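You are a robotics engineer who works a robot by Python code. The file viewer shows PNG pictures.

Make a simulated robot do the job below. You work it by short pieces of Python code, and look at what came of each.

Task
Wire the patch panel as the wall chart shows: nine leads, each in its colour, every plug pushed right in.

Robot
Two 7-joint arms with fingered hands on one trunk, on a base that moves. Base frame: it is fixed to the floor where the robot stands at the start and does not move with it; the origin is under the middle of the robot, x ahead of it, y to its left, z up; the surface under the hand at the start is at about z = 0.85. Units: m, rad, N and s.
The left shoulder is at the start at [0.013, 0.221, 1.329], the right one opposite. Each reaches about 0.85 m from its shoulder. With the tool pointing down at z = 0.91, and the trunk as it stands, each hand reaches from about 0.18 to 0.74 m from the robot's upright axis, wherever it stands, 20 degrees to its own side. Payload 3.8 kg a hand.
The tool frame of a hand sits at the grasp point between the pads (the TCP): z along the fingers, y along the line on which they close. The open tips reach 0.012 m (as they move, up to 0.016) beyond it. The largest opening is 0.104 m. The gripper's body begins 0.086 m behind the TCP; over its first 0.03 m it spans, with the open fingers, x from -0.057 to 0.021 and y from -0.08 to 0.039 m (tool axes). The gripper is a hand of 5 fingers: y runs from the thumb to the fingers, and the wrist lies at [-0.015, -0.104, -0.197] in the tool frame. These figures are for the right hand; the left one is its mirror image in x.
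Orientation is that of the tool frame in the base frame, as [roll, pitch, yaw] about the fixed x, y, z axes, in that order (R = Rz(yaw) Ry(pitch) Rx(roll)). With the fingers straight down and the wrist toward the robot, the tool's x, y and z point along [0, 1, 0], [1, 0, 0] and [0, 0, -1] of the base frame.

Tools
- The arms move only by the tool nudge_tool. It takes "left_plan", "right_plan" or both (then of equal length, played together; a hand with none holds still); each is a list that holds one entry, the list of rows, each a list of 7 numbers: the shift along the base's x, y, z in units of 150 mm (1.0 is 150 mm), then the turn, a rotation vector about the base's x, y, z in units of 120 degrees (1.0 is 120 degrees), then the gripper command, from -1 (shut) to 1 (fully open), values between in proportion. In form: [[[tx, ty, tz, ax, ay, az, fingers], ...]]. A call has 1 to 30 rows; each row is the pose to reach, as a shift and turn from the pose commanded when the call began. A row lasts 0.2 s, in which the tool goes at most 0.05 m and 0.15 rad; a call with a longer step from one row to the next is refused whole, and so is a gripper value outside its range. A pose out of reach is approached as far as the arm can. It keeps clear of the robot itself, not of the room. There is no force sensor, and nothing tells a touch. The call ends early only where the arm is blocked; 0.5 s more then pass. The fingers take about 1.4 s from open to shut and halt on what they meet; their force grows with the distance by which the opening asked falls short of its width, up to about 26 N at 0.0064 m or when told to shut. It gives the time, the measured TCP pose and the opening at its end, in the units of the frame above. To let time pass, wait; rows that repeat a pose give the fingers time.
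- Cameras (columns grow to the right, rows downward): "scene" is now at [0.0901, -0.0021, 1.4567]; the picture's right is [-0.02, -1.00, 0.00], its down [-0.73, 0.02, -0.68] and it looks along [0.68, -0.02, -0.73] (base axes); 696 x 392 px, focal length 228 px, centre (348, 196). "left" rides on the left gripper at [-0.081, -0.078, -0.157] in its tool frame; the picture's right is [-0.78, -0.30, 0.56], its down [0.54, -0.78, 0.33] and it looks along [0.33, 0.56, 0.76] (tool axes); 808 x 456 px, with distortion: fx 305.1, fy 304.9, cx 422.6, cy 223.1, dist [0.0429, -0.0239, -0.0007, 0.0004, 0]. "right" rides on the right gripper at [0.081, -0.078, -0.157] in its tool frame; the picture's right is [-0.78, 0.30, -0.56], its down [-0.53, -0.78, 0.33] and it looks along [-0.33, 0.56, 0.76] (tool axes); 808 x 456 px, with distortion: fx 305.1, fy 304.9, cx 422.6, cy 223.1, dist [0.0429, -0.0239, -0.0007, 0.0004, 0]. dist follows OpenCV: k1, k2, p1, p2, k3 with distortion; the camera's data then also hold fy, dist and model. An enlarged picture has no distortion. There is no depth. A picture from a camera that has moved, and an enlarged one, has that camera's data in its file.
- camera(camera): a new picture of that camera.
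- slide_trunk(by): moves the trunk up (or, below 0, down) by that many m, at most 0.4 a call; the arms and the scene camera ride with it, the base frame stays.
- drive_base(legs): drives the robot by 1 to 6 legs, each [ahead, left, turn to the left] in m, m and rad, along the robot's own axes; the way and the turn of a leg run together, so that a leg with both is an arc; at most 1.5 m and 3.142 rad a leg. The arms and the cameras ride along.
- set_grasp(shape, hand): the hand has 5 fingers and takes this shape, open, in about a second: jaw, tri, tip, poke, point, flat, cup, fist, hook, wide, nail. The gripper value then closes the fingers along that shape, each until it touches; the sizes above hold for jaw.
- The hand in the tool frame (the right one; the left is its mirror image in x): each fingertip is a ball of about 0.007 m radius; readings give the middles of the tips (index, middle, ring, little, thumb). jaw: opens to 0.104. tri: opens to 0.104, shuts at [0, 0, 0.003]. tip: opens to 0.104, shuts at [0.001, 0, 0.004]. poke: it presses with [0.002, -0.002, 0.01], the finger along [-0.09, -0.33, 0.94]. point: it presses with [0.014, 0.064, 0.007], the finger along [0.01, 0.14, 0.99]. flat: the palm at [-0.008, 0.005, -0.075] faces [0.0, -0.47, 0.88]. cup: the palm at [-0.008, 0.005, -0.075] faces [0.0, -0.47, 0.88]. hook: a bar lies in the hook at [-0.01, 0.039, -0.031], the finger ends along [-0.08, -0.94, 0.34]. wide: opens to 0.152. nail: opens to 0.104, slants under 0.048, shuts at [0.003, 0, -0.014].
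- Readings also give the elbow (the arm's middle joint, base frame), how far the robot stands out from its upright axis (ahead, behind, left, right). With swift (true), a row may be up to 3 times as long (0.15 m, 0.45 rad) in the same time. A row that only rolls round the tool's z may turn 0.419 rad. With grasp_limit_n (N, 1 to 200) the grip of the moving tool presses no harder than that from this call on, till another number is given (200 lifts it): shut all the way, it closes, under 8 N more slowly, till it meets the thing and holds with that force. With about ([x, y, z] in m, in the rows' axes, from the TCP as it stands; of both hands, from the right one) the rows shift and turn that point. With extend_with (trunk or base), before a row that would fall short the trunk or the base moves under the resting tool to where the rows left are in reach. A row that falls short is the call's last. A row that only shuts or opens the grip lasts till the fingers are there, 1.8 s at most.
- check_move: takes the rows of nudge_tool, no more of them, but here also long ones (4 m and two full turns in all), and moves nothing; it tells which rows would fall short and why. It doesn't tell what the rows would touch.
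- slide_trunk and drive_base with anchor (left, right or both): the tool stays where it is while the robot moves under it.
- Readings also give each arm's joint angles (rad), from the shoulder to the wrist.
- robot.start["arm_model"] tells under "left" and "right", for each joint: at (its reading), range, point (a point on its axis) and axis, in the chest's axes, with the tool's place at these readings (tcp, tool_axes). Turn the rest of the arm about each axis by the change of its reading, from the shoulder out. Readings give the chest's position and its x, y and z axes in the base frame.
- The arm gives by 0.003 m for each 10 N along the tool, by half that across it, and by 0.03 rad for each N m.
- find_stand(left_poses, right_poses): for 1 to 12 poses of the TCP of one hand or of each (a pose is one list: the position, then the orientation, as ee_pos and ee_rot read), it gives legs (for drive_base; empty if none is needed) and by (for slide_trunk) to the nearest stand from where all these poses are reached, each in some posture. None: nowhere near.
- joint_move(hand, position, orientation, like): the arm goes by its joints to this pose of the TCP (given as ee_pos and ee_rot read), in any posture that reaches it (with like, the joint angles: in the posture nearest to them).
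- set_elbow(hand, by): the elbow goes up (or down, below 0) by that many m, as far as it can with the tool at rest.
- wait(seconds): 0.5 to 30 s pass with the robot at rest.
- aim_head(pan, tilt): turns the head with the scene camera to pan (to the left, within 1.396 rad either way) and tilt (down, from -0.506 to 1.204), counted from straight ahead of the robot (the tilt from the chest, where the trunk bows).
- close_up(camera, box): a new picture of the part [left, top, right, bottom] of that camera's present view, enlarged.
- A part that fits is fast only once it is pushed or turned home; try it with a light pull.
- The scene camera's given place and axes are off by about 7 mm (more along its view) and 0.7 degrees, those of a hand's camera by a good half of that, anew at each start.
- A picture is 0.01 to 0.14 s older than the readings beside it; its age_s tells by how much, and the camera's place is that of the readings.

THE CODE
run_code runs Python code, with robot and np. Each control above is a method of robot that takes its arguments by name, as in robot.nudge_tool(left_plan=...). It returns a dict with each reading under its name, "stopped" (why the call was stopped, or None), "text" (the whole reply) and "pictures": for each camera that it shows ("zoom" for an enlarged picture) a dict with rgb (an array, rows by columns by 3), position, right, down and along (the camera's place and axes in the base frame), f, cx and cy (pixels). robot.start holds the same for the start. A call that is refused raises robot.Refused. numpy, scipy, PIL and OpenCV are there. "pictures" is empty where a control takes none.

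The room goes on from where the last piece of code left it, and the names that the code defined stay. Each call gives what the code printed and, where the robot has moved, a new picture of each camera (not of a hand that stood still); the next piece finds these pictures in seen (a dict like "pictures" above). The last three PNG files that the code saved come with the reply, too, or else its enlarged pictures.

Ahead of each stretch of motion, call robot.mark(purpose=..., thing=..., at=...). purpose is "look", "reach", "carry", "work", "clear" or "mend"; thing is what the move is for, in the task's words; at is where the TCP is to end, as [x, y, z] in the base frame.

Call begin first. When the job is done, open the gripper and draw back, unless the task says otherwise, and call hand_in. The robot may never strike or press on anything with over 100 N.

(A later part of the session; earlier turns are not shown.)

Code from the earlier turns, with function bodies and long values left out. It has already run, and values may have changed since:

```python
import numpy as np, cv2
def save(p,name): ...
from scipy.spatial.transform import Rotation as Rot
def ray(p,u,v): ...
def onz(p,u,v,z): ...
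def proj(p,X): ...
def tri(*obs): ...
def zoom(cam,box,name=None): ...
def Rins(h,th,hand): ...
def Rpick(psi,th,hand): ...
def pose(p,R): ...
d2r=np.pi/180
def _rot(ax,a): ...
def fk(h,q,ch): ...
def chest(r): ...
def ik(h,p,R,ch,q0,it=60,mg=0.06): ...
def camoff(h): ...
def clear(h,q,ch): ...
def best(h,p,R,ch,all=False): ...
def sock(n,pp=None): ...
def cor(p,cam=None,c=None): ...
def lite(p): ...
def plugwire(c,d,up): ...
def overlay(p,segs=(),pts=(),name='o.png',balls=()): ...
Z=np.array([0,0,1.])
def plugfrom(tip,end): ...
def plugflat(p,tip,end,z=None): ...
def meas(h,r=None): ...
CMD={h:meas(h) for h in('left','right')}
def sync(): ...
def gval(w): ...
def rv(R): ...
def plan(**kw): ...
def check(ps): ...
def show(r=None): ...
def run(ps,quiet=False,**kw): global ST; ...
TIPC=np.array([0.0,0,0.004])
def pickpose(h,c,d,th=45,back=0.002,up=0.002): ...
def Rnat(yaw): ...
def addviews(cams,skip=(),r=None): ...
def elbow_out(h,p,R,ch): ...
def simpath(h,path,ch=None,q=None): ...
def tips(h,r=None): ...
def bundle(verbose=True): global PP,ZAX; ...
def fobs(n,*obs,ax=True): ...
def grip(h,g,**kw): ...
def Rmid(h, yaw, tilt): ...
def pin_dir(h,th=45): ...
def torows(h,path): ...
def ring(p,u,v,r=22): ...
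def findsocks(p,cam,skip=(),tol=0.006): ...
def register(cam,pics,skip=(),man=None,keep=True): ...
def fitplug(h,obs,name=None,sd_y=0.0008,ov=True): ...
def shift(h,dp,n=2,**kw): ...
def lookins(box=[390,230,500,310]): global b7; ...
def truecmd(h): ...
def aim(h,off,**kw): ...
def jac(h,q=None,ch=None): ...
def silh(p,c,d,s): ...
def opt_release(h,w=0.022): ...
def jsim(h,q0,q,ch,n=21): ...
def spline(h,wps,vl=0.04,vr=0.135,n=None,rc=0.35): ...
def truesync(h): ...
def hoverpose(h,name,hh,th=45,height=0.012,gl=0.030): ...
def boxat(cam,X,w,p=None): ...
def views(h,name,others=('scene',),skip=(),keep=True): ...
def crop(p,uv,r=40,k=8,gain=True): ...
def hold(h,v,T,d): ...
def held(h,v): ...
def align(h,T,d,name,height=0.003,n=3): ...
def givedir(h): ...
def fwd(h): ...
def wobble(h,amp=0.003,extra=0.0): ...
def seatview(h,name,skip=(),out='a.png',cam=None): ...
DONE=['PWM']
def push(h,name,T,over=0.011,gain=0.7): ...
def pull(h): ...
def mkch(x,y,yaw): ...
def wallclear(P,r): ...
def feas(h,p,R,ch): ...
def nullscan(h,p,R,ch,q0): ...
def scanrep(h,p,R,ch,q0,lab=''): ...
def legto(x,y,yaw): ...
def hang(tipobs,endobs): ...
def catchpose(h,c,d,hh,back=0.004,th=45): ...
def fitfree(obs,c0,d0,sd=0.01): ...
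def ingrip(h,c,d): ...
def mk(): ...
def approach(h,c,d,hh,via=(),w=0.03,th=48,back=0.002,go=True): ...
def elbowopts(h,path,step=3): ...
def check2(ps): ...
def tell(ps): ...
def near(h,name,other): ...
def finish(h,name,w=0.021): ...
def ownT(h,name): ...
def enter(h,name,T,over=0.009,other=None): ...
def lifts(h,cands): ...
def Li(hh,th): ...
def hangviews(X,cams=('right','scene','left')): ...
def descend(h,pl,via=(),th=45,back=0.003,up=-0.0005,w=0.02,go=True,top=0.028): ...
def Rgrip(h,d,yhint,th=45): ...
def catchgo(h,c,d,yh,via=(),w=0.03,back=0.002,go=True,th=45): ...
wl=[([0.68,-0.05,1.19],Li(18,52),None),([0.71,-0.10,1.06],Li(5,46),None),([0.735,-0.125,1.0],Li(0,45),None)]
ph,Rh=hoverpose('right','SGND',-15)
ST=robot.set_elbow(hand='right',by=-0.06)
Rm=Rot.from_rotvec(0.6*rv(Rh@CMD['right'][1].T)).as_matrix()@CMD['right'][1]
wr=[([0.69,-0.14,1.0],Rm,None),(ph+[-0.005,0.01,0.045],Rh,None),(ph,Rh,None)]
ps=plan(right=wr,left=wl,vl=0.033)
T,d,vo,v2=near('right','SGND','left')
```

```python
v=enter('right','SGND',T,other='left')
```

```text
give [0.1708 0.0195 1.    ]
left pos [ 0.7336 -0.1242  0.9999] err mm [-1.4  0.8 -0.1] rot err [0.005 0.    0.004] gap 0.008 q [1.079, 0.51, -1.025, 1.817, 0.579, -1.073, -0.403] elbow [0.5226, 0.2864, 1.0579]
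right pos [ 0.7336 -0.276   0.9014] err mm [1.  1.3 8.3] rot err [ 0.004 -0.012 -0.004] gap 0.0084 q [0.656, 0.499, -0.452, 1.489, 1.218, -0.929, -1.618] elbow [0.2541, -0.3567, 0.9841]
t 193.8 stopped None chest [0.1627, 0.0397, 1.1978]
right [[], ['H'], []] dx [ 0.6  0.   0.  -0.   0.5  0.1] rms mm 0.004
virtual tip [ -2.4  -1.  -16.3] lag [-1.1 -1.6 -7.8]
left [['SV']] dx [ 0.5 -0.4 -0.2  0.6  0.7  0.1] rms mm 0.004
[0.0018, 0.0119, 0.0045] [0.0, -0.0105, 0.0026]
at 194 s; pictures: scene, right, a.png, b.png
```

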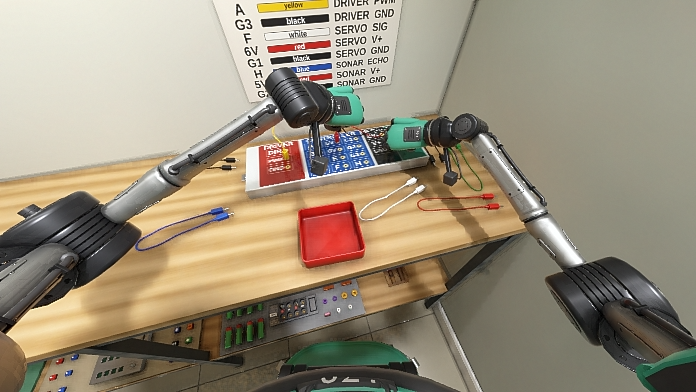

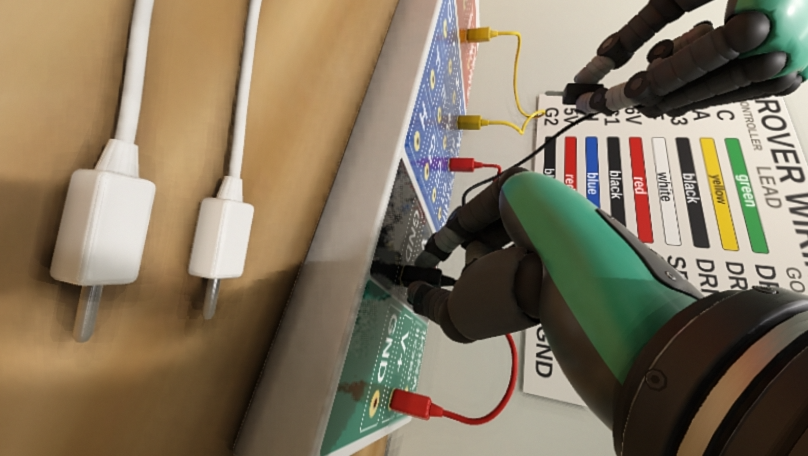

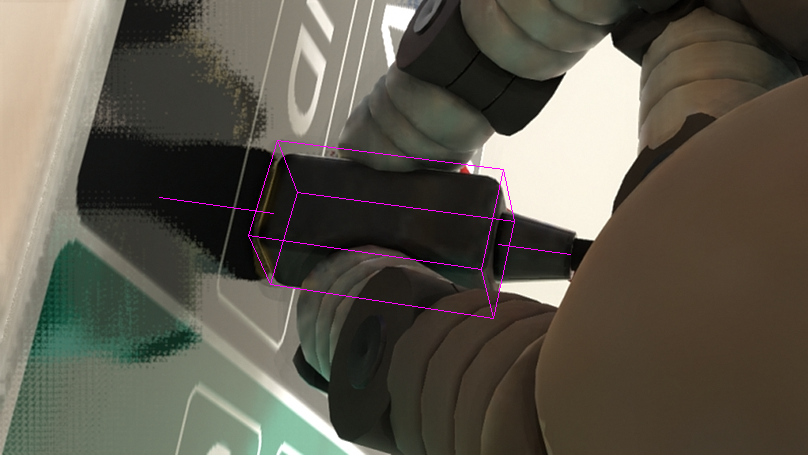

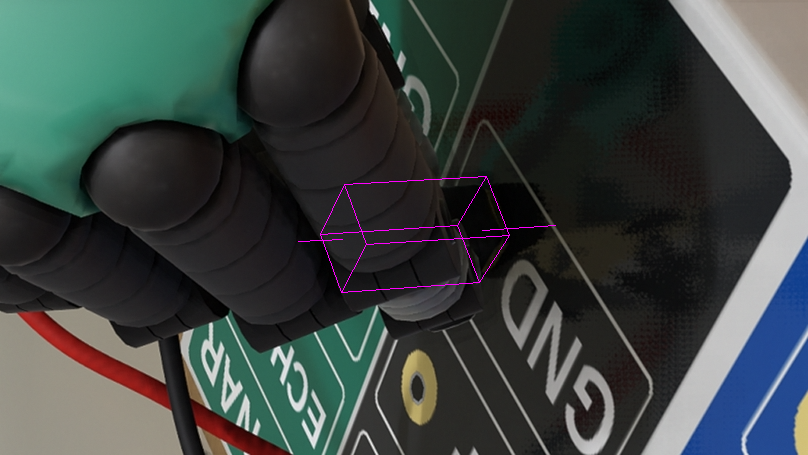

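```python
finish('right','SGND')
pr,Rr=CMD['right']
ph,Rh=hoverpose('left','G1',3)
wr=[(pr-0.05*Rr[:,2],None,None),([0.655,-0.315,0.985],Rins(-12*d2r,47*d2r,'right'),None)]
ps1=plan(right=wr,vl=0.035)
truesync('left')
wl=[(CMD['left'][0]+[0.01,-0.005,0],None,None),(ph+[-0.01,0.005,0.05],Rh,None),(ph,Rh,None)]
ps=plan(right=wr,left=wl,vl=0.025);tell(ps)
```

```text
left pos [ 0.7346 -0.1246  0.9984] err mm [-0.4  0.4 -1.6] rot err [0.005 0.001 0.001] gap 0.0062 q [1.079, 0.51, -1.025, 1.819, 0.579, -1.075, -0.403] elbow [0.5226, 0.2864, 1.0579]
right pos [ 0.7346 -0.2758  0.9046] err mm [ 0.9 -0.1 -1.8] rot err [ 0.001  0.002 -0.005] gap 0.0083 q [0.66, 0.487, -0.438, 1.494, 1.194, -0.962, -1.599] elbow [0.2581, -0.3554, 0.9856]
t 194.8 stopped None chest [0.1638, 0.0373, 1.1975]
right [[], ['F', 'H'], ['NGND']] dx [-1.2 -0.   0.4 -1.  -0.7  1.4] rms mm 0.026
virtual tip [ -1.6  -0.2 -14.7] lag [-0.7 -0.6  2. ]
every row is in reach
right 7 rows | sim err 0.000 clear 0.024 at 6 [ 0.1972 -0.4036  1.0074] end q [ 0.54  0.74 -0.27  1.84  1.32 -1.11 -1.53] elbow [ 0.1972 -0.4036  1.0074]
left 7 rows | sim err 0.000 clear 0.098 at 6 [0.522  0.1916 1.058 ] end q [ 1.13  0.2  -1.09  1.23  0.5  -0.81 -0.47] elbow [0.522  0.1916 1.058 ]
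at 196 s; pictures: scene, right, c.png
```

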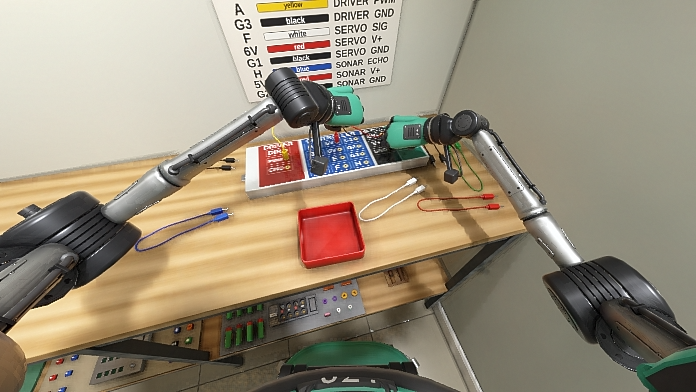

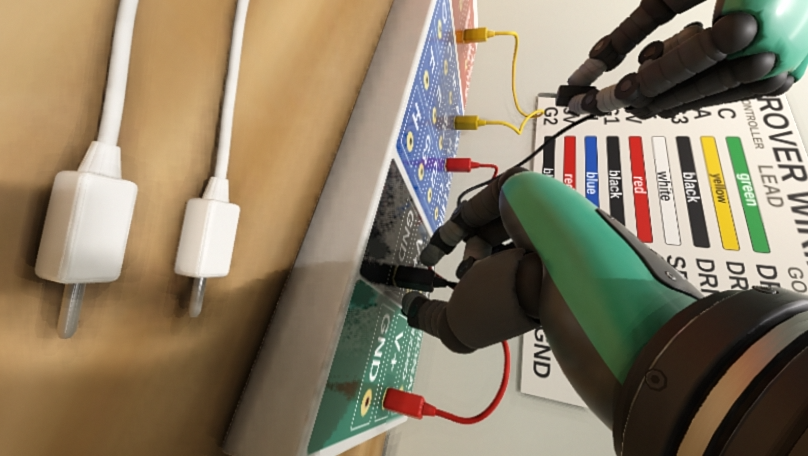

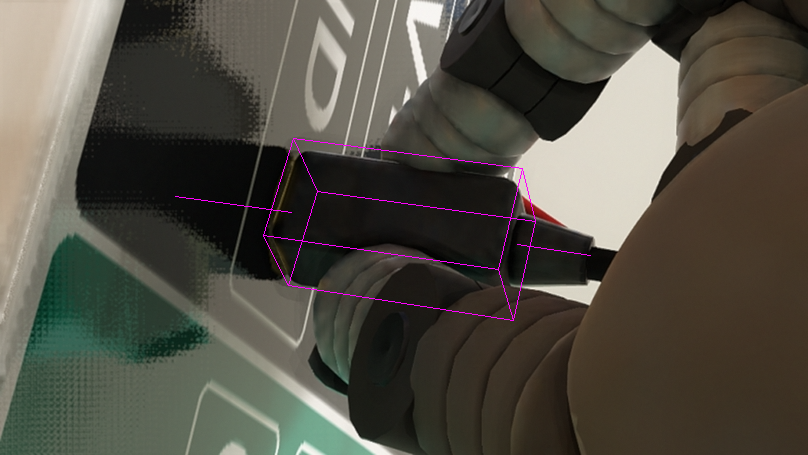

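```python
wr=[(pr-0.05*Rr[:,2],None,None),([0.65,-0.285,0.975],Rins(-12*d2r,49*d2r,'right'),None)]
ps=plan(right=wr,left=wl,vl=0.025)
if tell(ps):
    robot.mark(purpose='carry',thing='black lead to G1',at=list(map(float,ph)))
    run(ps)
    vo,v2=views('left','G1',others=('right',),skip=DONE)
```

```text
every row is in reach
right 7 rows | sim err 0.000 clear 0.030 at 6 [ 0.1876 -0.3969  0.9971] end q [ 0.48  0.72 -0.29  1.93  1.24 -1.04 -1.49] elbow [ 0.1876 -0.3969  0.9971]
left 7 rows | sim err 0.000 clear 0.098 at 6 [0.522  0.1916 1.058 ] end q [ 1.13  0.2  -1.09  1.23  0.5  -0.81 -0.47] elbow [0.522  0.1916 1.058 ]
left pos [ 0.8083 -0.1951  0.9286] err mm [-0.6  1.5 -2.1] rot err [0.005 0.002 0.005] gap 0.0062 q [1.126, 0.195, -1.086, 1.229, 0.497, -0.82, -0.478] elbow [0.5182, 0.1932, 1.0585]
right pos [ 0.6514 -0.2833  0.9764] err mm [1.4 1.7 1.4] rot err [ 0.004 -0.009  0.   ] gap 0.022 q [0.473, 0.728, -0.291, 1.936, 1.241, -1.031, -1.484] elbow [0.1886, -0.3985, 0.9993]
t 198.0 stopped None chest [0.1634, 0.0375, 1.1976]
left [[], ['G3', 'H', 'ECHO', 'NGND'], ['V6', 'E', 'F', 'G2']] dx [-0.2  0.7  1.5  0.9  0.3 -1.3] rms mm 0.027
right [['G1', 'G2', 'G3'], ['B', 'C', 'D', 'V6', 'E', 'F', 'G2', 'G3', 'H']] dx [-0.9  0.7  0.2 -2.5  1.  -0.8] rms mm 0.046
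at 198 s; pictures: scene, right, left, a.png, b.png
```

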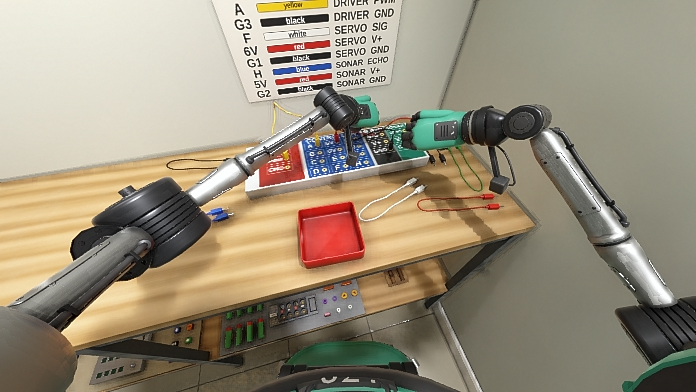

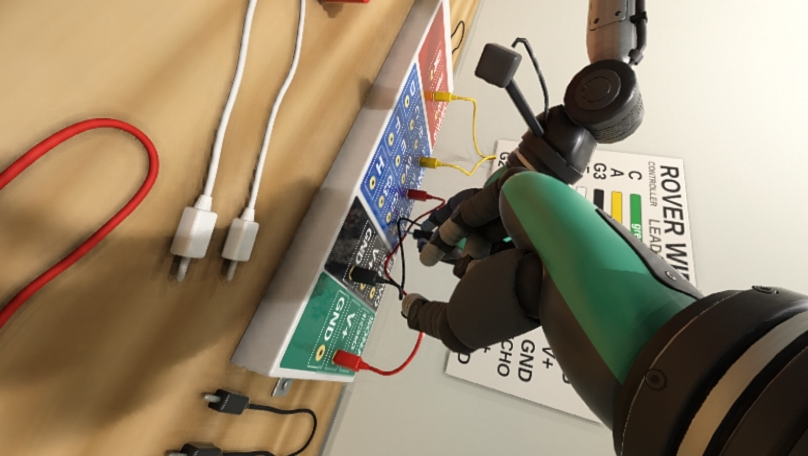

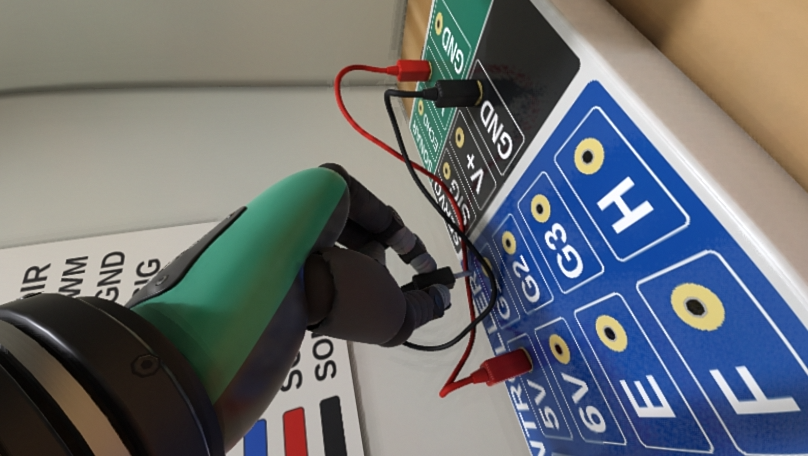

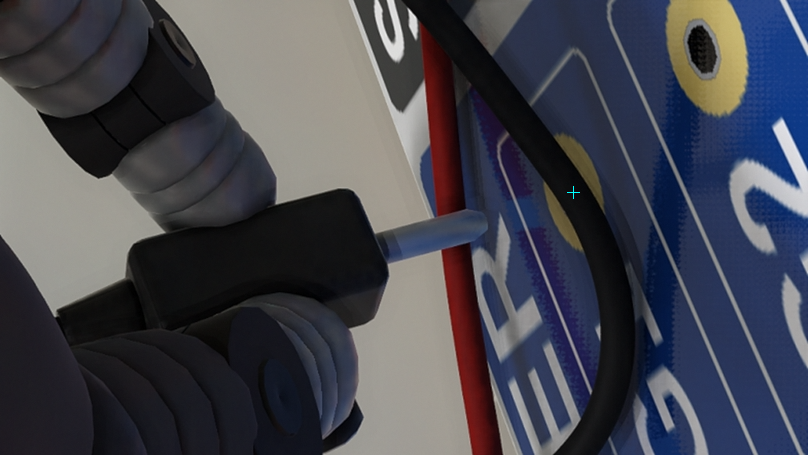

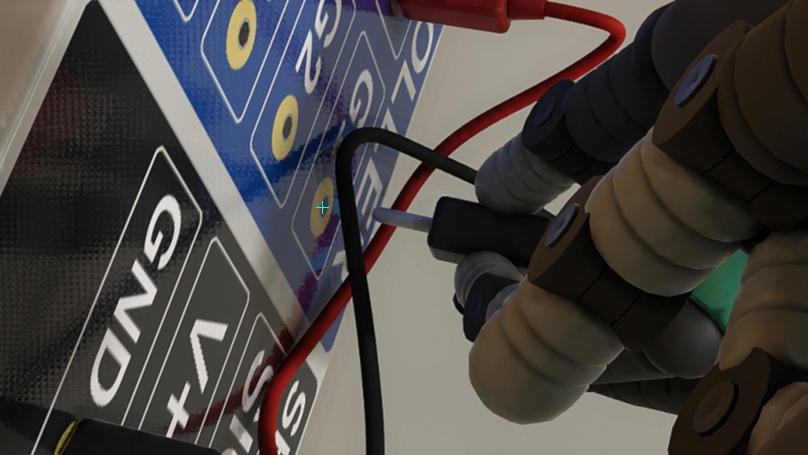

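```python
def cordpts(pA,ptsA,pB,polyB):
    P=np.array(polyB,float);dense=np.vstack([P[i]+(P[i+1]-P[i])*t for i in range(len(P)-1) for t in np.linspace(0,1,25)])
    out=[]
    for uv in ptsA:
        rs=[tri((pA,*uv),(pB,*q)) for q in dense];e=np.array([r[1][0] for r in rs])
        ks=[k for k in range(len(e)) if e[k]<0.0008 and e[k]<=e[max(k-12,0):k+13].min()]
        ks=[k for i,k in enumerate(ks) if i==0 or k-ks[i-1]>12]
        print(uv,[rs[k][0].round(4).tolist() for k in ks]);out.append([rs[k][0] for k in ks])
    return out
T,d=fitplug('left',[(vo,0,(487,222)),(vo,.048,(60,328)),(vo,None,(385,246)),(v2,0,(373,213)),(v2,None,(430,224))],name='G1',ov=False)
hold('left',vo,T,d)
_=cordpts(vo,[(425,10),(490,80),(550,165),(600,240),(617,320),(608,400),(575,448)],v2,[(375,454),(372,370),(360,290),(350,225),(345,165),(352,142),(372,134),(410,147),(470,175)])
_=cordpts(vo,[(437,50),(447,180),(460,300),(480,440)],v2,[(268,454),(266,420),(282,378),(340,305),(385,235),(425,170),(470,130),(570,75),(615,40)])
print(sock('G1'))
```

```text
tip [ 0.8118 -0.1954  0.8972] dir [-0.0262 -0.0177 -0.9995] tilt deg 1.8 | tool tip [-0.0197  0.0007  0.0247] dir [-0.7249  0.0208  0.6885] grip from tip 0.0280 off -0.0013 0.0030 res [-0.4 -0.3  0.7 -0.1  0.4  0.1 -0.2  0.2  0.5 -1.6  0.8  0.1]
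offset mm [ 0.07  1.04 11.39]
(425, 10) [[0.7946, -0.2132, 0.9027], [0.7666, -0.1982, 0.917]]
(490, 80) [[0.7959, -0.2044, 0.8983], [0.7743, -0.1941, 0.9098]]
(550, 165) [[0.7993, -0.1952, 0.8939], [0.7846, -0.1891, 0.902]]
(600, 240) [[0.8004, -0.1865, 0.8916]]
(617, 320) [[0.8113, -0.1813, 0.8877]]
(608, 400) [[0.8342, -0.1793, 0.8805], [0.8179, -0.1751, 0.8889]]
(575, 448) [[0.8552, -0.1798, 0.8765], [0.8246, -0.1727, 0.8914]]
(437, 50) [[0.8493, -0.2361, 0.8754], [0.8256, -0.224, 0.8875]]
(447, 180) [[0.8857, -0.2317, 0.8642], [0.8352, -0.2108, 0.8883]]
(460, 300) [[0.9269, -0.2263, 0.851], [0.8329, -0.1946, 0.8939]]
(480, 440) [[0.9813, -0.2156, 0.8329], [0.8345, -0.1786, 0.8973]]
[ 0.8118 -0.1965  0.8858]
at 198 s; pictures: none, as the robot has not moved
```

```python
robot.mark(purpose='work',thing='black plug into G1',at=list(map(float,CMD['left'][0]-0.026*Z)))
align('left',T,d,'G1')
T,d,vo,v2=near('left','G1','right')
```

```text
lag [ 0.0009 -0.0017  0.0019]
left pos [ 0.8072 -0.1964  0.9198] err mm [-0.2  0.3 -0.3] rot err [0.003 0.004 0.004] gap 0.0068 q [1.11, 0.185, -1.101, 1.218, 0.447, -0.806, -0.461] elbow [0.5151, 0.191, 1.0522]
right pos [ 0.6516 -0.2836  0.976 ] err mm [1.6 1.4 1. ] rot err [ 0.004 -0.006 -0.003] gap 0.022 q [0.475, 0.728, -0.293, 1.934, 1.241, -1.033, -1.482] elbow [0.1904, -0.3963, 0.9997]
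t 199.3 stopped None chest [0.1634, 0.0374, 1.1976]
left [[], ['G3', 'H', 'NGND'], ['V6', 'E', 'F', 'G2']] dx [-0.4  0.2  1.   0.2 -0.7  0.2] rms mm 0.018
right [['G2', 'G3'], ['B', 'C', 'D', 'V6', 'E', 'F', 'G2', 'G3', 'H']] dx [-0.8  0.5  0.2 -3.3  0.7 -0.7] rms mm 0.059
offset [-0.38 -0.43  1.52] dir [-0.0034 -0.0029 -1.    ]
at 199 s; pictures: scene, left, a.png, b.png
```

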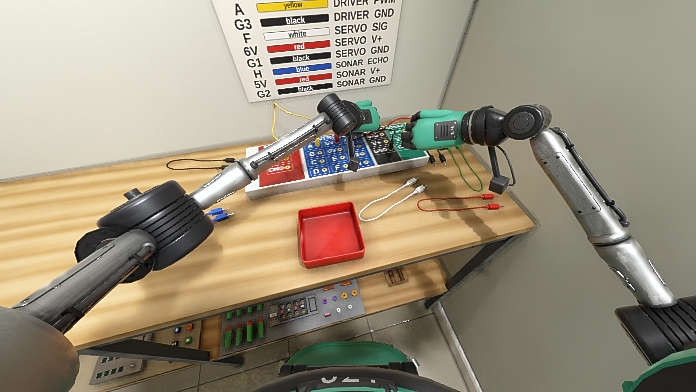

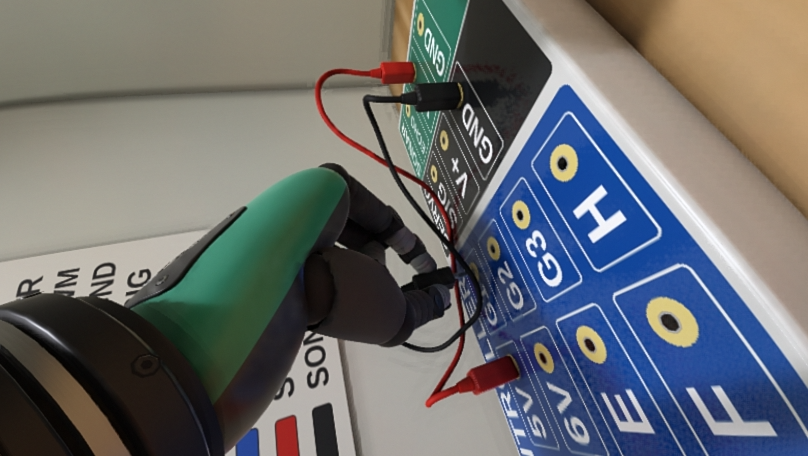

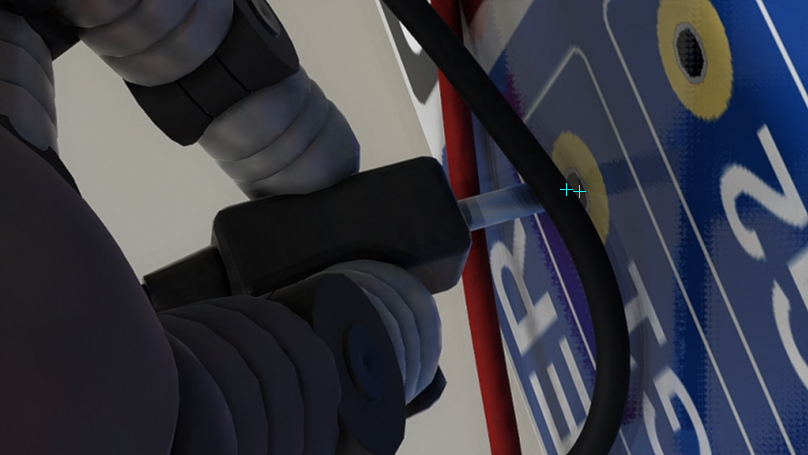

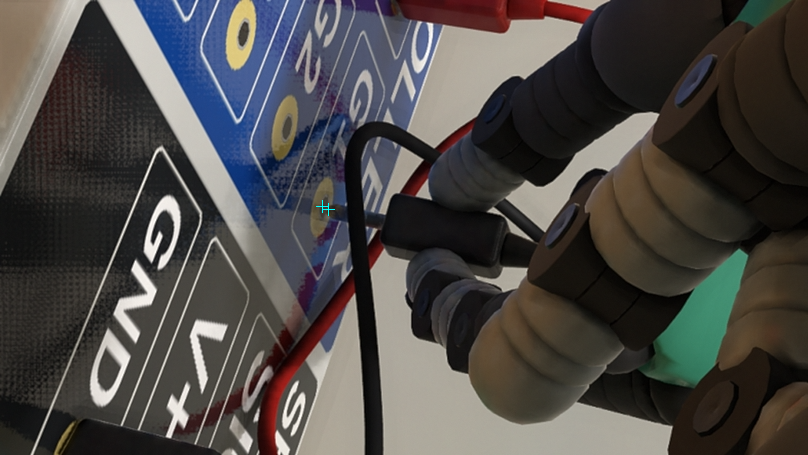

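```python
cp=cordpts(vo,[(470,85),(530,160),(580,230),(605,300)],v2,[(375,454),(372,370),(365,290),(357,225),(353,165),(360,138),(380,129),(410,140),(435,157)])
dmin=min(np.linalg.norm((x[0]-sock('G1'))[:2]) for x in cp if x);print(dmin)
if dmin>0.0095: v=enter('left','G1',T,other='right')
```

```text
(470, 85) [[0.796, -0.2047, 0.9], [0.7718, -0.1936, 0.9105]]
(530, 160) [[0.798, -0.1959, 0.8962], [0.7809, -0.1892, 0.9038]]
(580, 230) [[0.7982, -0.1875, 0.894], [0.7938, -0.186, 0.896]]
(605, 300) [[0.8047, -0.1819, 0.8915]]
0.013808335928348622
give [ 0.0259 -0.2476  1.    ]
left pos [ 0.8056 -0.195   0.9007] err mm [-1.7 -3.   7.1] rot err [-0.007 -0.004 -0.002] gap 0.0068 q [1.075, 0.194, -1.107, 1.215, 0.414, -0.759, -0.45] elbow [0.5149, 0.1945, 1.0431]
right pos [ 0.6492 -0.2843  0.9755] err mm [-0.8  0.7  0.5] rot err [ 0.004 -0.006 -0.003] gap 0.022 q [0.475, 0.726, -0.293, 1.934, 1.241, -1.031, -1.484] elbow [0.1873, -0.3959, 0.9979]
t 201.2 stopped None chest [0.1611, 0.037, 1.1979]
left [[], ['G3', 'H', 'NGND'], ['V6', 'E', 'F']] dx [-0.2  0.3 -0.6  0.1  0.8  1.6] rms mm 0.019
virtual tip [ -1.8   2.5 -16.7] lag [ 1.9  3.2 -7.1]
right [['G3']] dx [-0.2  1.   0.  -1.3 -0.2 -0.2] rms mm 0.007
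[-0.0055, 0.0107, 0.004] [0.0017, -0.0085, 0.0021]
at 201 s; pictures: scene, left, a.png, b.png
```

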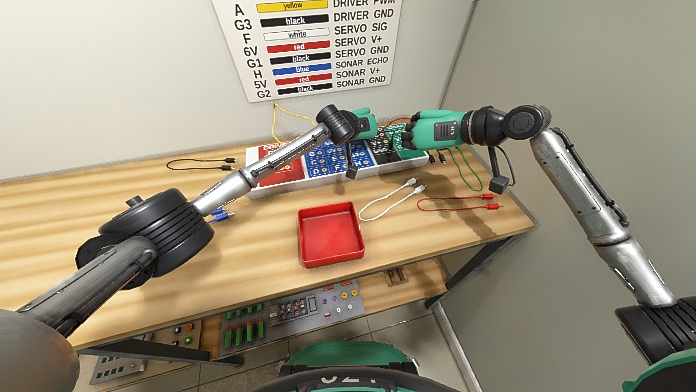

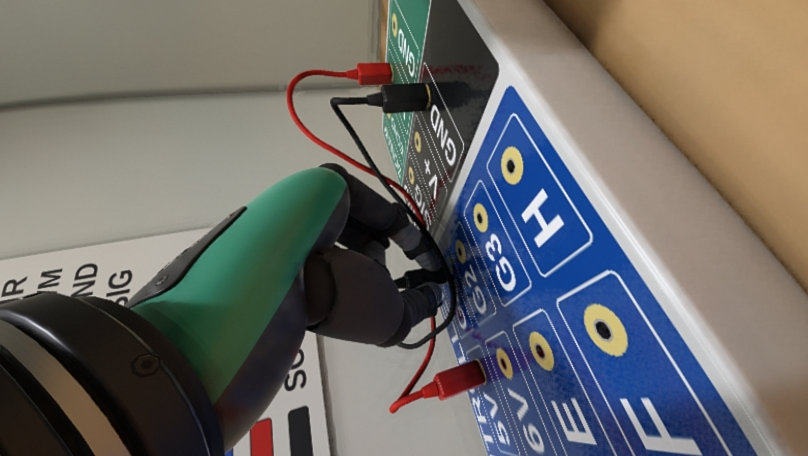

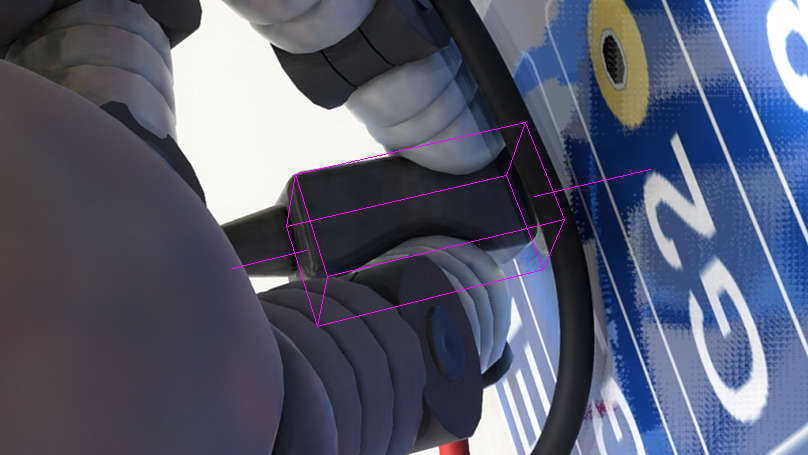

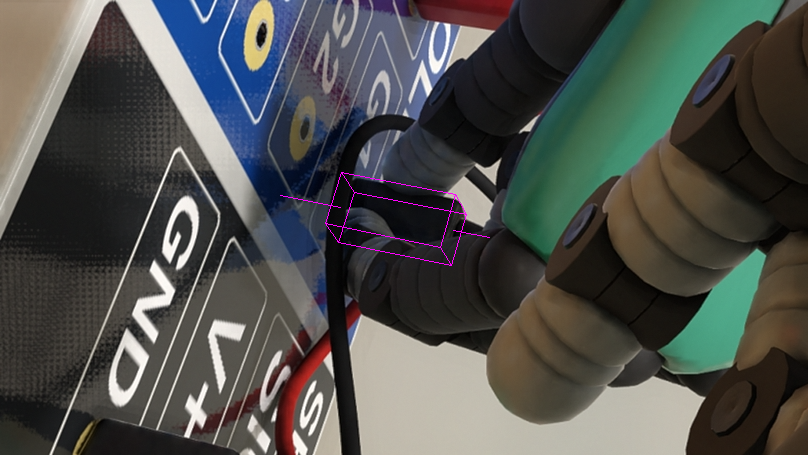

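```python
def bright(p,g=0.5):
    q=dict(p);q['rgb']=(255*(p['rgb']/255.)**g).astype(np.uint8);return q
vb=bright(v);save(vb,'a.png')
full=robot.camera(camera='right')['pictures']['right']
vr=register('right',[zoom('right',boxat('right',sock('G1')+0.015*Z,70,full)),zoom('right',boxat('right',sock('E'),300,full))],skip=DONE+['G1'],keep=False)[0]
overlay(bright(vr),[],[sock('G1')+z*Z for z in(0,0.026,0.034)],'b.png')
overlay(vb,[],[sock('G1')+z*Z for z in(0,0.026,0.034)],'a.png')
```

```text
right [[], ['B', 'C', 'D', 'V6', 'E', 'F', 'G3', 'H']] dx [-0.6  1.  -0.6 -1.8  1.   0.6] rms mm 0.039
at 201 s; pictures: b.png, a.png
```

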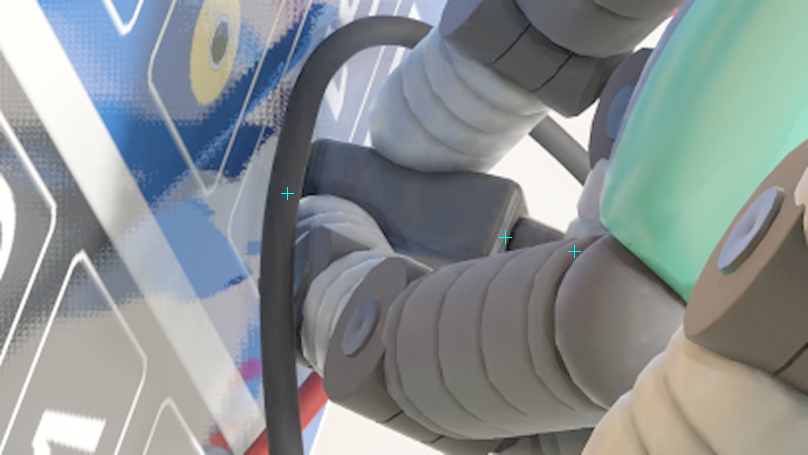

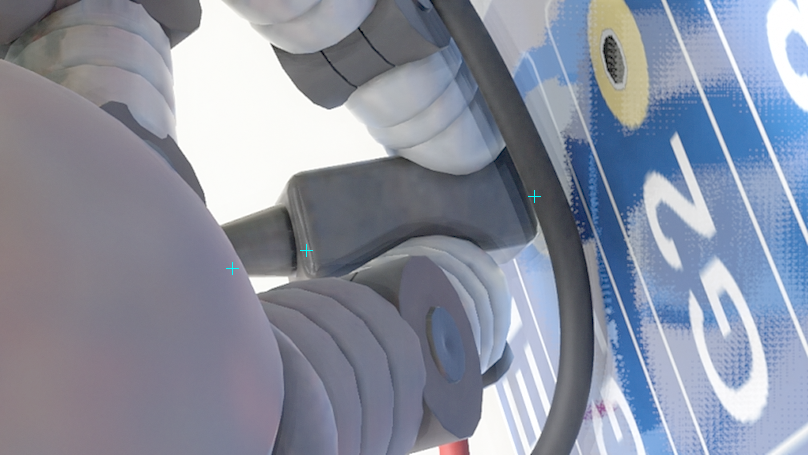

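```python
def heightview(cam,name,out,w=80):
    full=robot.camera(camera=cam)['pictures'][cam]
    ps_=[zoom(cam,boxat(cam,sock(name)+0.015*Z,w if cam!='scene' else 60,full)),zoom(cam,boxat(cam,sock('E'),330 if cam!='scene' else 200,full)),zoom(cam,[380,0,808,230] if cam=='left' else [0,216,440,456] if cam=='right' else [230,90,460,220])]
    v=register(cam,ps_,skip=DONE+[name],keep=False)[0]
    overlay(bright(v,0.6),[],[sock(name)+z*Z for z in(0,0.026,0.034)],out);return v
pull('left');print(ST['left_fingertips'][0],ST['left_fingertips'][4])
va=heightview('left','G1','a.png',135);vb=heightview('right','G1','b.png',70)
print(((held('left',va)[0]-sock('G1'))*1e3).round(1))
```

```text
left pos [ 0.806  -0.1944  0.9033] err mm [ 0.6  0.8 -2.9] rot err [-0.     0.005  0.004] gap 0.006 q [1.082, 0.192, -1.103, 1.216, 0.424, -0.78, -0.452] elbow [0.5152, 0.1957, 1.0455]
right pos [ 0.6499 -0.2845  0.9748] err mm [-0.1  0.5 -0.2] rot err [ 0.005 -0.004 -0.001] gap 0.022 q [0.475, 0.728, -0.293, 1.934, 1.241, -1.033, -1.482] elbow [0.186, -0.3932, 0.9937]
t 202.2 stopped None chest [0.1643, 0.037, 1.1968]
[-0.0063, 0.0117, 0.0045] [0.0015, -0.0088, 0.0026]
left [[], ['V6', 'E', 'F'], ['G3', 'H', 'NGND']] dx [-0.4 -0.5  0.2  1.2 -1.7 -1.4] rms mm 0.022
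right [[], ['B', 'C', 'D', 'V6', 'E', 'F', 'G3', 'H'], ['NGND']] dx [-0.1  0.1  0.2 -1.8 -0.2  0.6] rms mm 0.049
[ -1.8   2.7 -14.9]
at 202 s; pictures: scene, a.png, b.png
```

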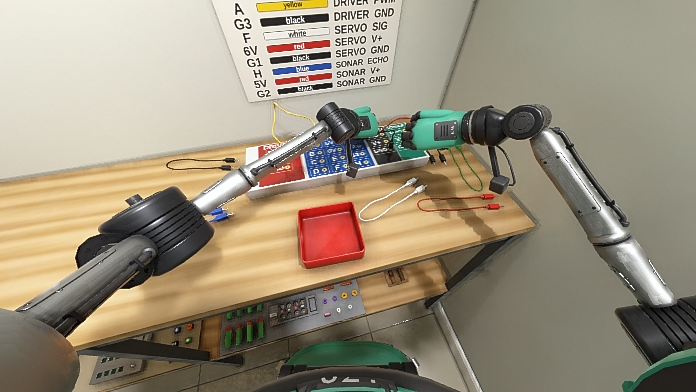

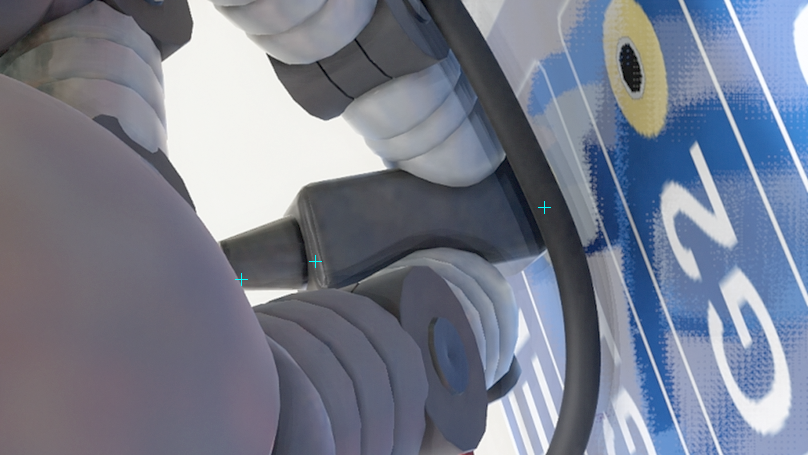

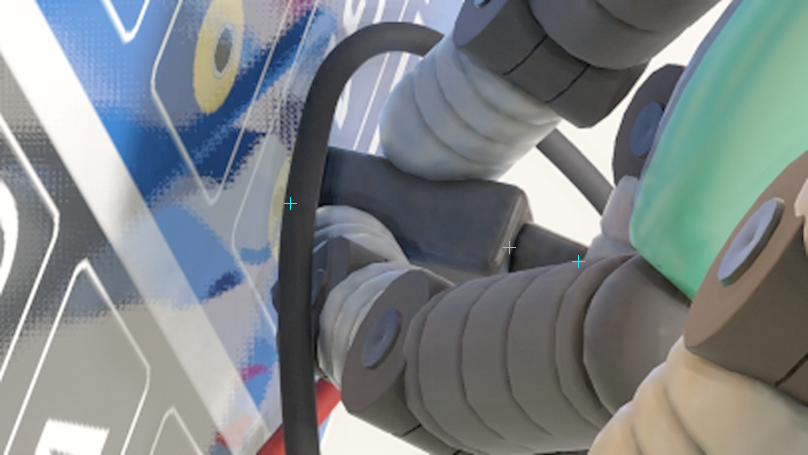

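```python
pl,Rl=CMD['left']
robot.mark(purpose='clear',thing='plug in G1',at=list(map(float,pl-0.07*Rl[:,2])))
grip('left',gval(0.021),quiet=True);truesync('left')
run(plan(left=[(CMD['left'][0]-0.06*Rl[:,2],None,None)],vl=0.025))
DONE.append('G1')
def hv2(cam,names,out,w):
    full=robot.camera(camera=cam)['pictures'][cam];X=np.mean([sock(n) for n in names],0)
    ps_=[zoom(cam,boxat(cam,X+0.015*Z,w,full)),zoom(cam,boxat(cam,sock('E'),330 if cam!='scene' else 200,full)),zoom(cam,[380,0,808,230] if cam=='left' else [0,216,440,456] if cam=='right' else [230,90,460,220])]
    v=register(cam,ps_,skip=DONE,keep=False)[0]
    overlay(bright(v,0.7),[],[sock(n)+z*Z for n in names for z in(0,0.026,0.034)],out);return v
va=hv2('left',['G1'],'a.png',100);vb=hv2('right',['G1'],'b.png',70);vc=hv2('left',['V5'],'c.png',100)
```

```text
left pos [ 0.7618 -0.1967  0.9481] err mm [-0.2  0.9  0.9] rot err [0.    0.005 0.004] gap 0.0212 q [1.079, 0.23, -1.087, 1.45, 0.384, -0.97, -0.375] elbow [0.5143, 0.2042, 1.0442]
right pos [ 0.6496 -0.2829  0.9743] err mm [-0.4  2.1 -0.7] rot err [ 0.004 -0.006 -0.003] gap 0.022 q [0.475, 0.728, -0.293, 1.934, 1.241, -1.033, -1.482] elbow [0.186, -0.3932, 0.9937]
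t 204.7 stopped None chest [0.1628, 0.0366, 1.1977]
left [[], ['V6', 'E', 'F', 'G2'], ['ECHO', 'NGND']] dx [-1.3  1.1 -0.4 -0.2 -1.2  0.7] rms mm 0.016
right [[], ['B', 'C', 'D', 'V6', 'E', 'F', 'G2', 'G3', 'H'], ['NGND']] dx [-1.2  0.1  0.2 -0.6  0.7  0.1] rms mm 0.047
left [[], ['V6', 'E', 'F', 'G2'], ['SV', 'ECHO', 'NGND']] dx [-1.3  1.1 -0.4 -0.3 -1.2  0.8] rms mm 0.019
at 205 s; pictures: scene, left, a.png, b.png, c.png
```

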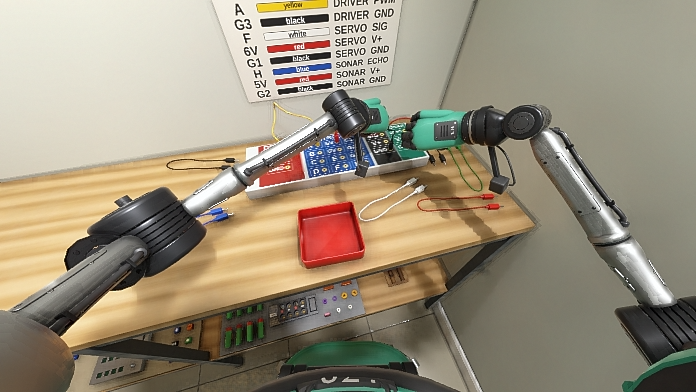

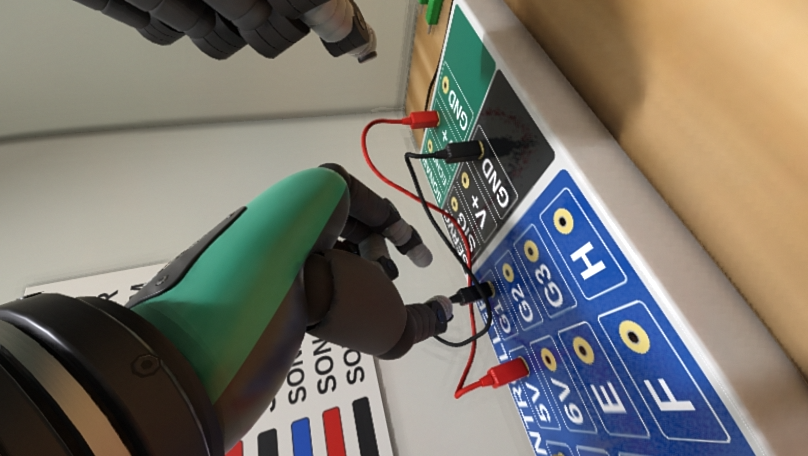

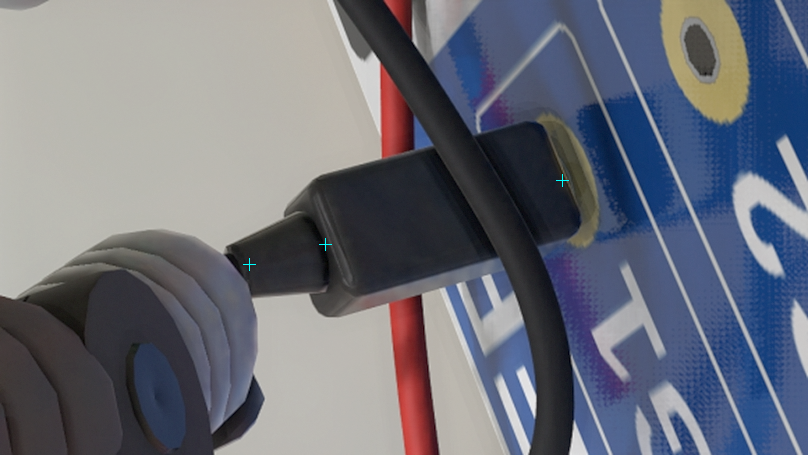

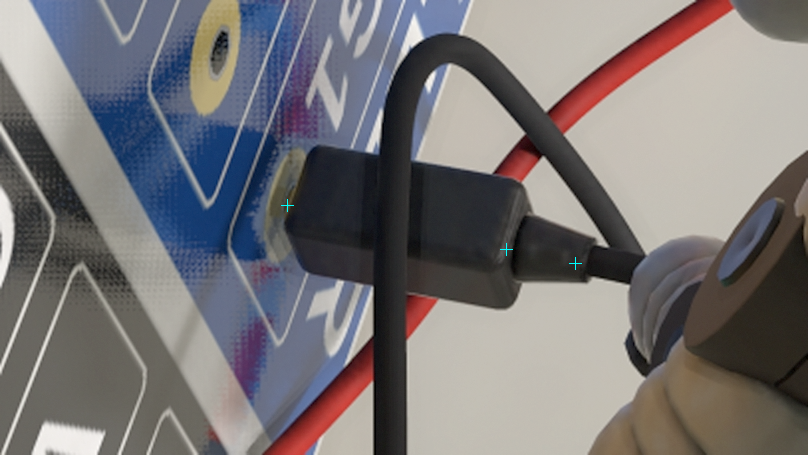

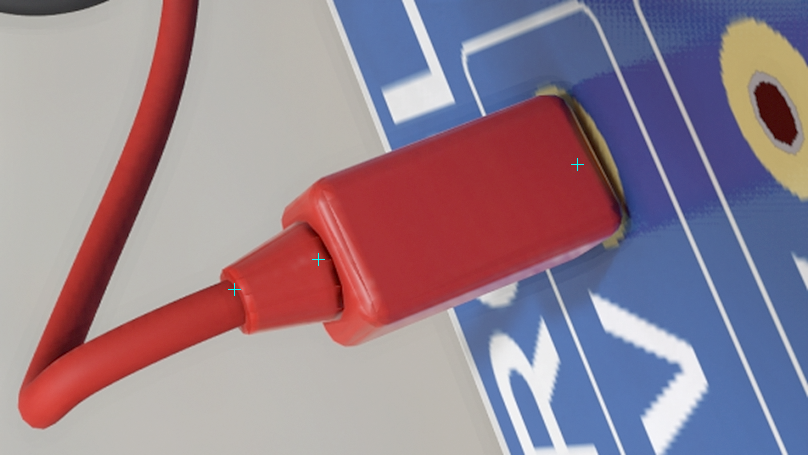

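```python
DONE.remove('G1')
truesync('left');R_=CMD['left'][1]
pg=sock('G1')+np.array([0.0005,0,0.0215])-R_@TIPC
robot.mark(purpose='mend',thing='black plug in G1, not yet fully home',at=list(map(float,pg)))
ps=plan(left=[(pg-0.015*R_[:,2],None,None),(pg,None,None)],vl=0.02)
if tell(ps):
    run(ps)
    full=robot.camera(camera='left')['pictures']['left']
    va=register('left',[zoom('left',boxat('left',sock('G1')+0.015*Z,135,full)),zoom('left',[380,0,808,230]),zoom('left',[380,226,808,456])],skip=DONE+['G1'],keep=False)[0]
    overlay(bright(va,.7),plugwire(sock('G1')+0.0143*Z,-Z,R_[:,1]),balls=[(t,.007) for t in tips('left')],name='a.png')
    vb=hv2('right',['G1'],'b.png',90)
    ingrip('left',sock('G1')+0.0143*Z,-Z)
```

```text
every row is in reach
left 5 rows | sim err 0.000 clear 0.074 at 4 [0.5154 0.1882 1.0483] end q [ 1.1   0.18 -1.1   1.2   0.44 -0.78 -0.47] elbow [0.5154 0.1882 1.0483]
left pos [ 0.8096 -0.1961  0.9098] err mm [ 0.2  0.6 -0.3] rot err [0.004 0.004 0.004] gap 0.0212 q [1.096, 0.175, -1.093, 1.194, 0.436, -0.787, -0.475] elbow [0.519, 0.1841, 1.0482]
right pos [ 0.6497 -0.2829  0.9743] err mm [-0.3  2.1 -0.7] rot err [ 0.004 -0.006 -0.003] gap 0.022 q [0.475, 0.728, -0.293, 1.934, 1.241, -1.033, -1.482] elbow [0.186, -0.3932, 0.9937]
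t 206.1 stopped None chest [0.1629, 0.0366, 1.1977]
left [[], ['G3', 'H', 'NGND'], ['V6', 'E', 'F', 'G2']] dx [-2.2  0.7  0.3 -0.3  0.7  0.1] rms mm 0.025
right [['G2'], ['B', 'C', 'D', 'V6', 'E', 'F', 'G2', 'G3', 'H'], ['NGND']] dx [-1.1  0.   0.4 -0.8  0.3  0.1] rms mm 0.059
plug centre from pinch: ahead -0.4, to index 1.7, below 7.1 mm
at 206 s; pictures: scene, left, a.png, b.png
```

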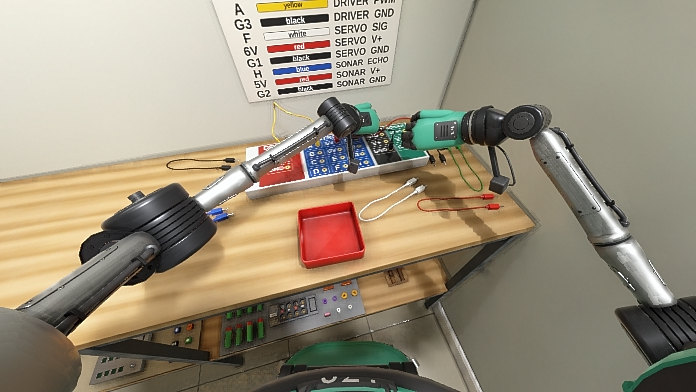

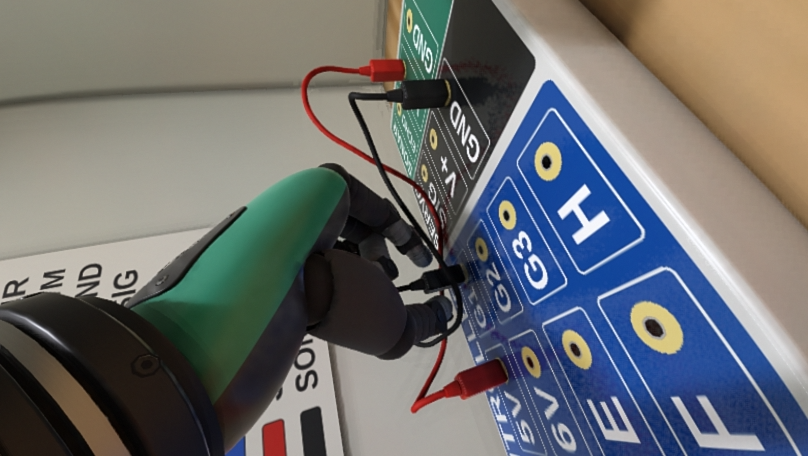

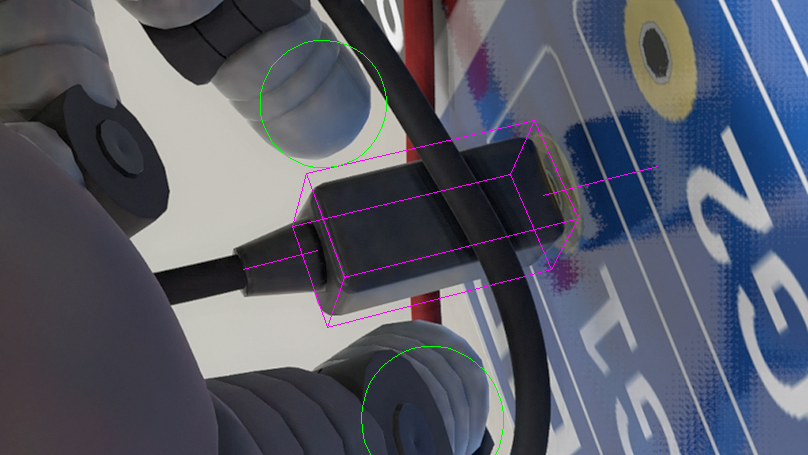

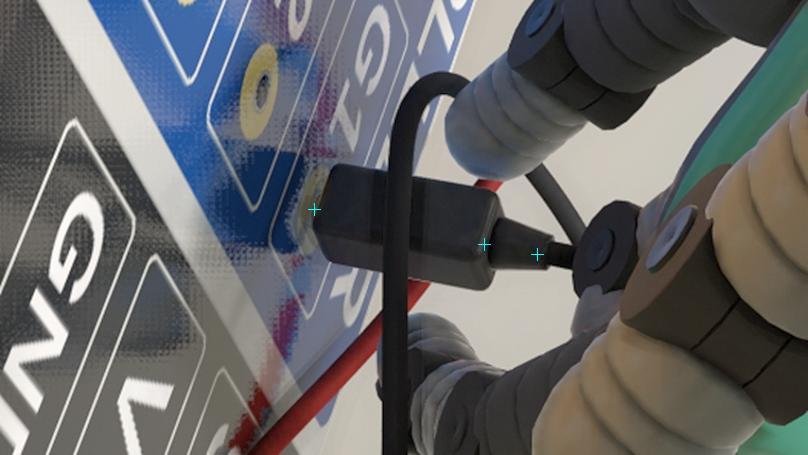

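```python
grip('left',-1,grasp_limit_n=16,quiet=True);truesync('left');print(ST['left_fingertips'][0],ST['left_fingertips'][4])
def press(h,proud=0.0015,over=0.009,ty=0.0022,n=4):
    p0,R_=CMD[h];end=p0-(proud+0.002)*Z-over*givedir(h)-ty*R_[:,1]
    return run({h:[(p0+(end-p0)*f,R_,-1) for f in np.linspace(1/n,1,n)]})
press('left',over=0.008,ty=0.001)
print(ST['left_fingertips'][0],ST['left_fingertips'][4])
va=heightview('left','G1','a.png',135);vb=heightview('right','G1','b.png',70)
```

```text
[-0.0007, 0.0099, 0.004] [-0.0002, -0.0105, 0.0023]
left pos [ 0.8088 -0.1968  0.9068] err mm [-0.5 -3.8  8.3] rot err [-0.007 -0.005  0.003] gap 0.0064 q [1.098, 0.187, -1.117, 1.201, 0.429, -0.763, -0.447] elbow [0.5179, 0.1919, 1.0456]
right pos [ 0.6485 -0.2838  0.9752] err mm [-1.5  1.2  0.2] rot err [ 0.004 -0.006 -0.003] gap 0.022 q [0.475, 0.728, -0.293, 1.934, 1.241, -1.033, -1.482] elbow [0.186, -0.3932, 0.9937]
t 209.1 stopped None chest [0.163, 0.037, 1.1971]
[-0.0007, 0.0099, 0.004] [0.002, -0.0106, 0.0033]
left [[], ['V6', 'E', 'F'], ['G3', 'H', 'NGND']] dx [-1.1 -0.   0.2  1.2  1.2  0.6] rms mm 0.03
right [[], ['B', 'C', 'D', 'V6', 'E', 'F', 'G3', 'H'], ['NGND']] dx [-0.9  0.5  1.6 -2.2  0.8  1. ] rms mm 0.055
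at 209 s; pictures: scene, left, a.png, b.png
```

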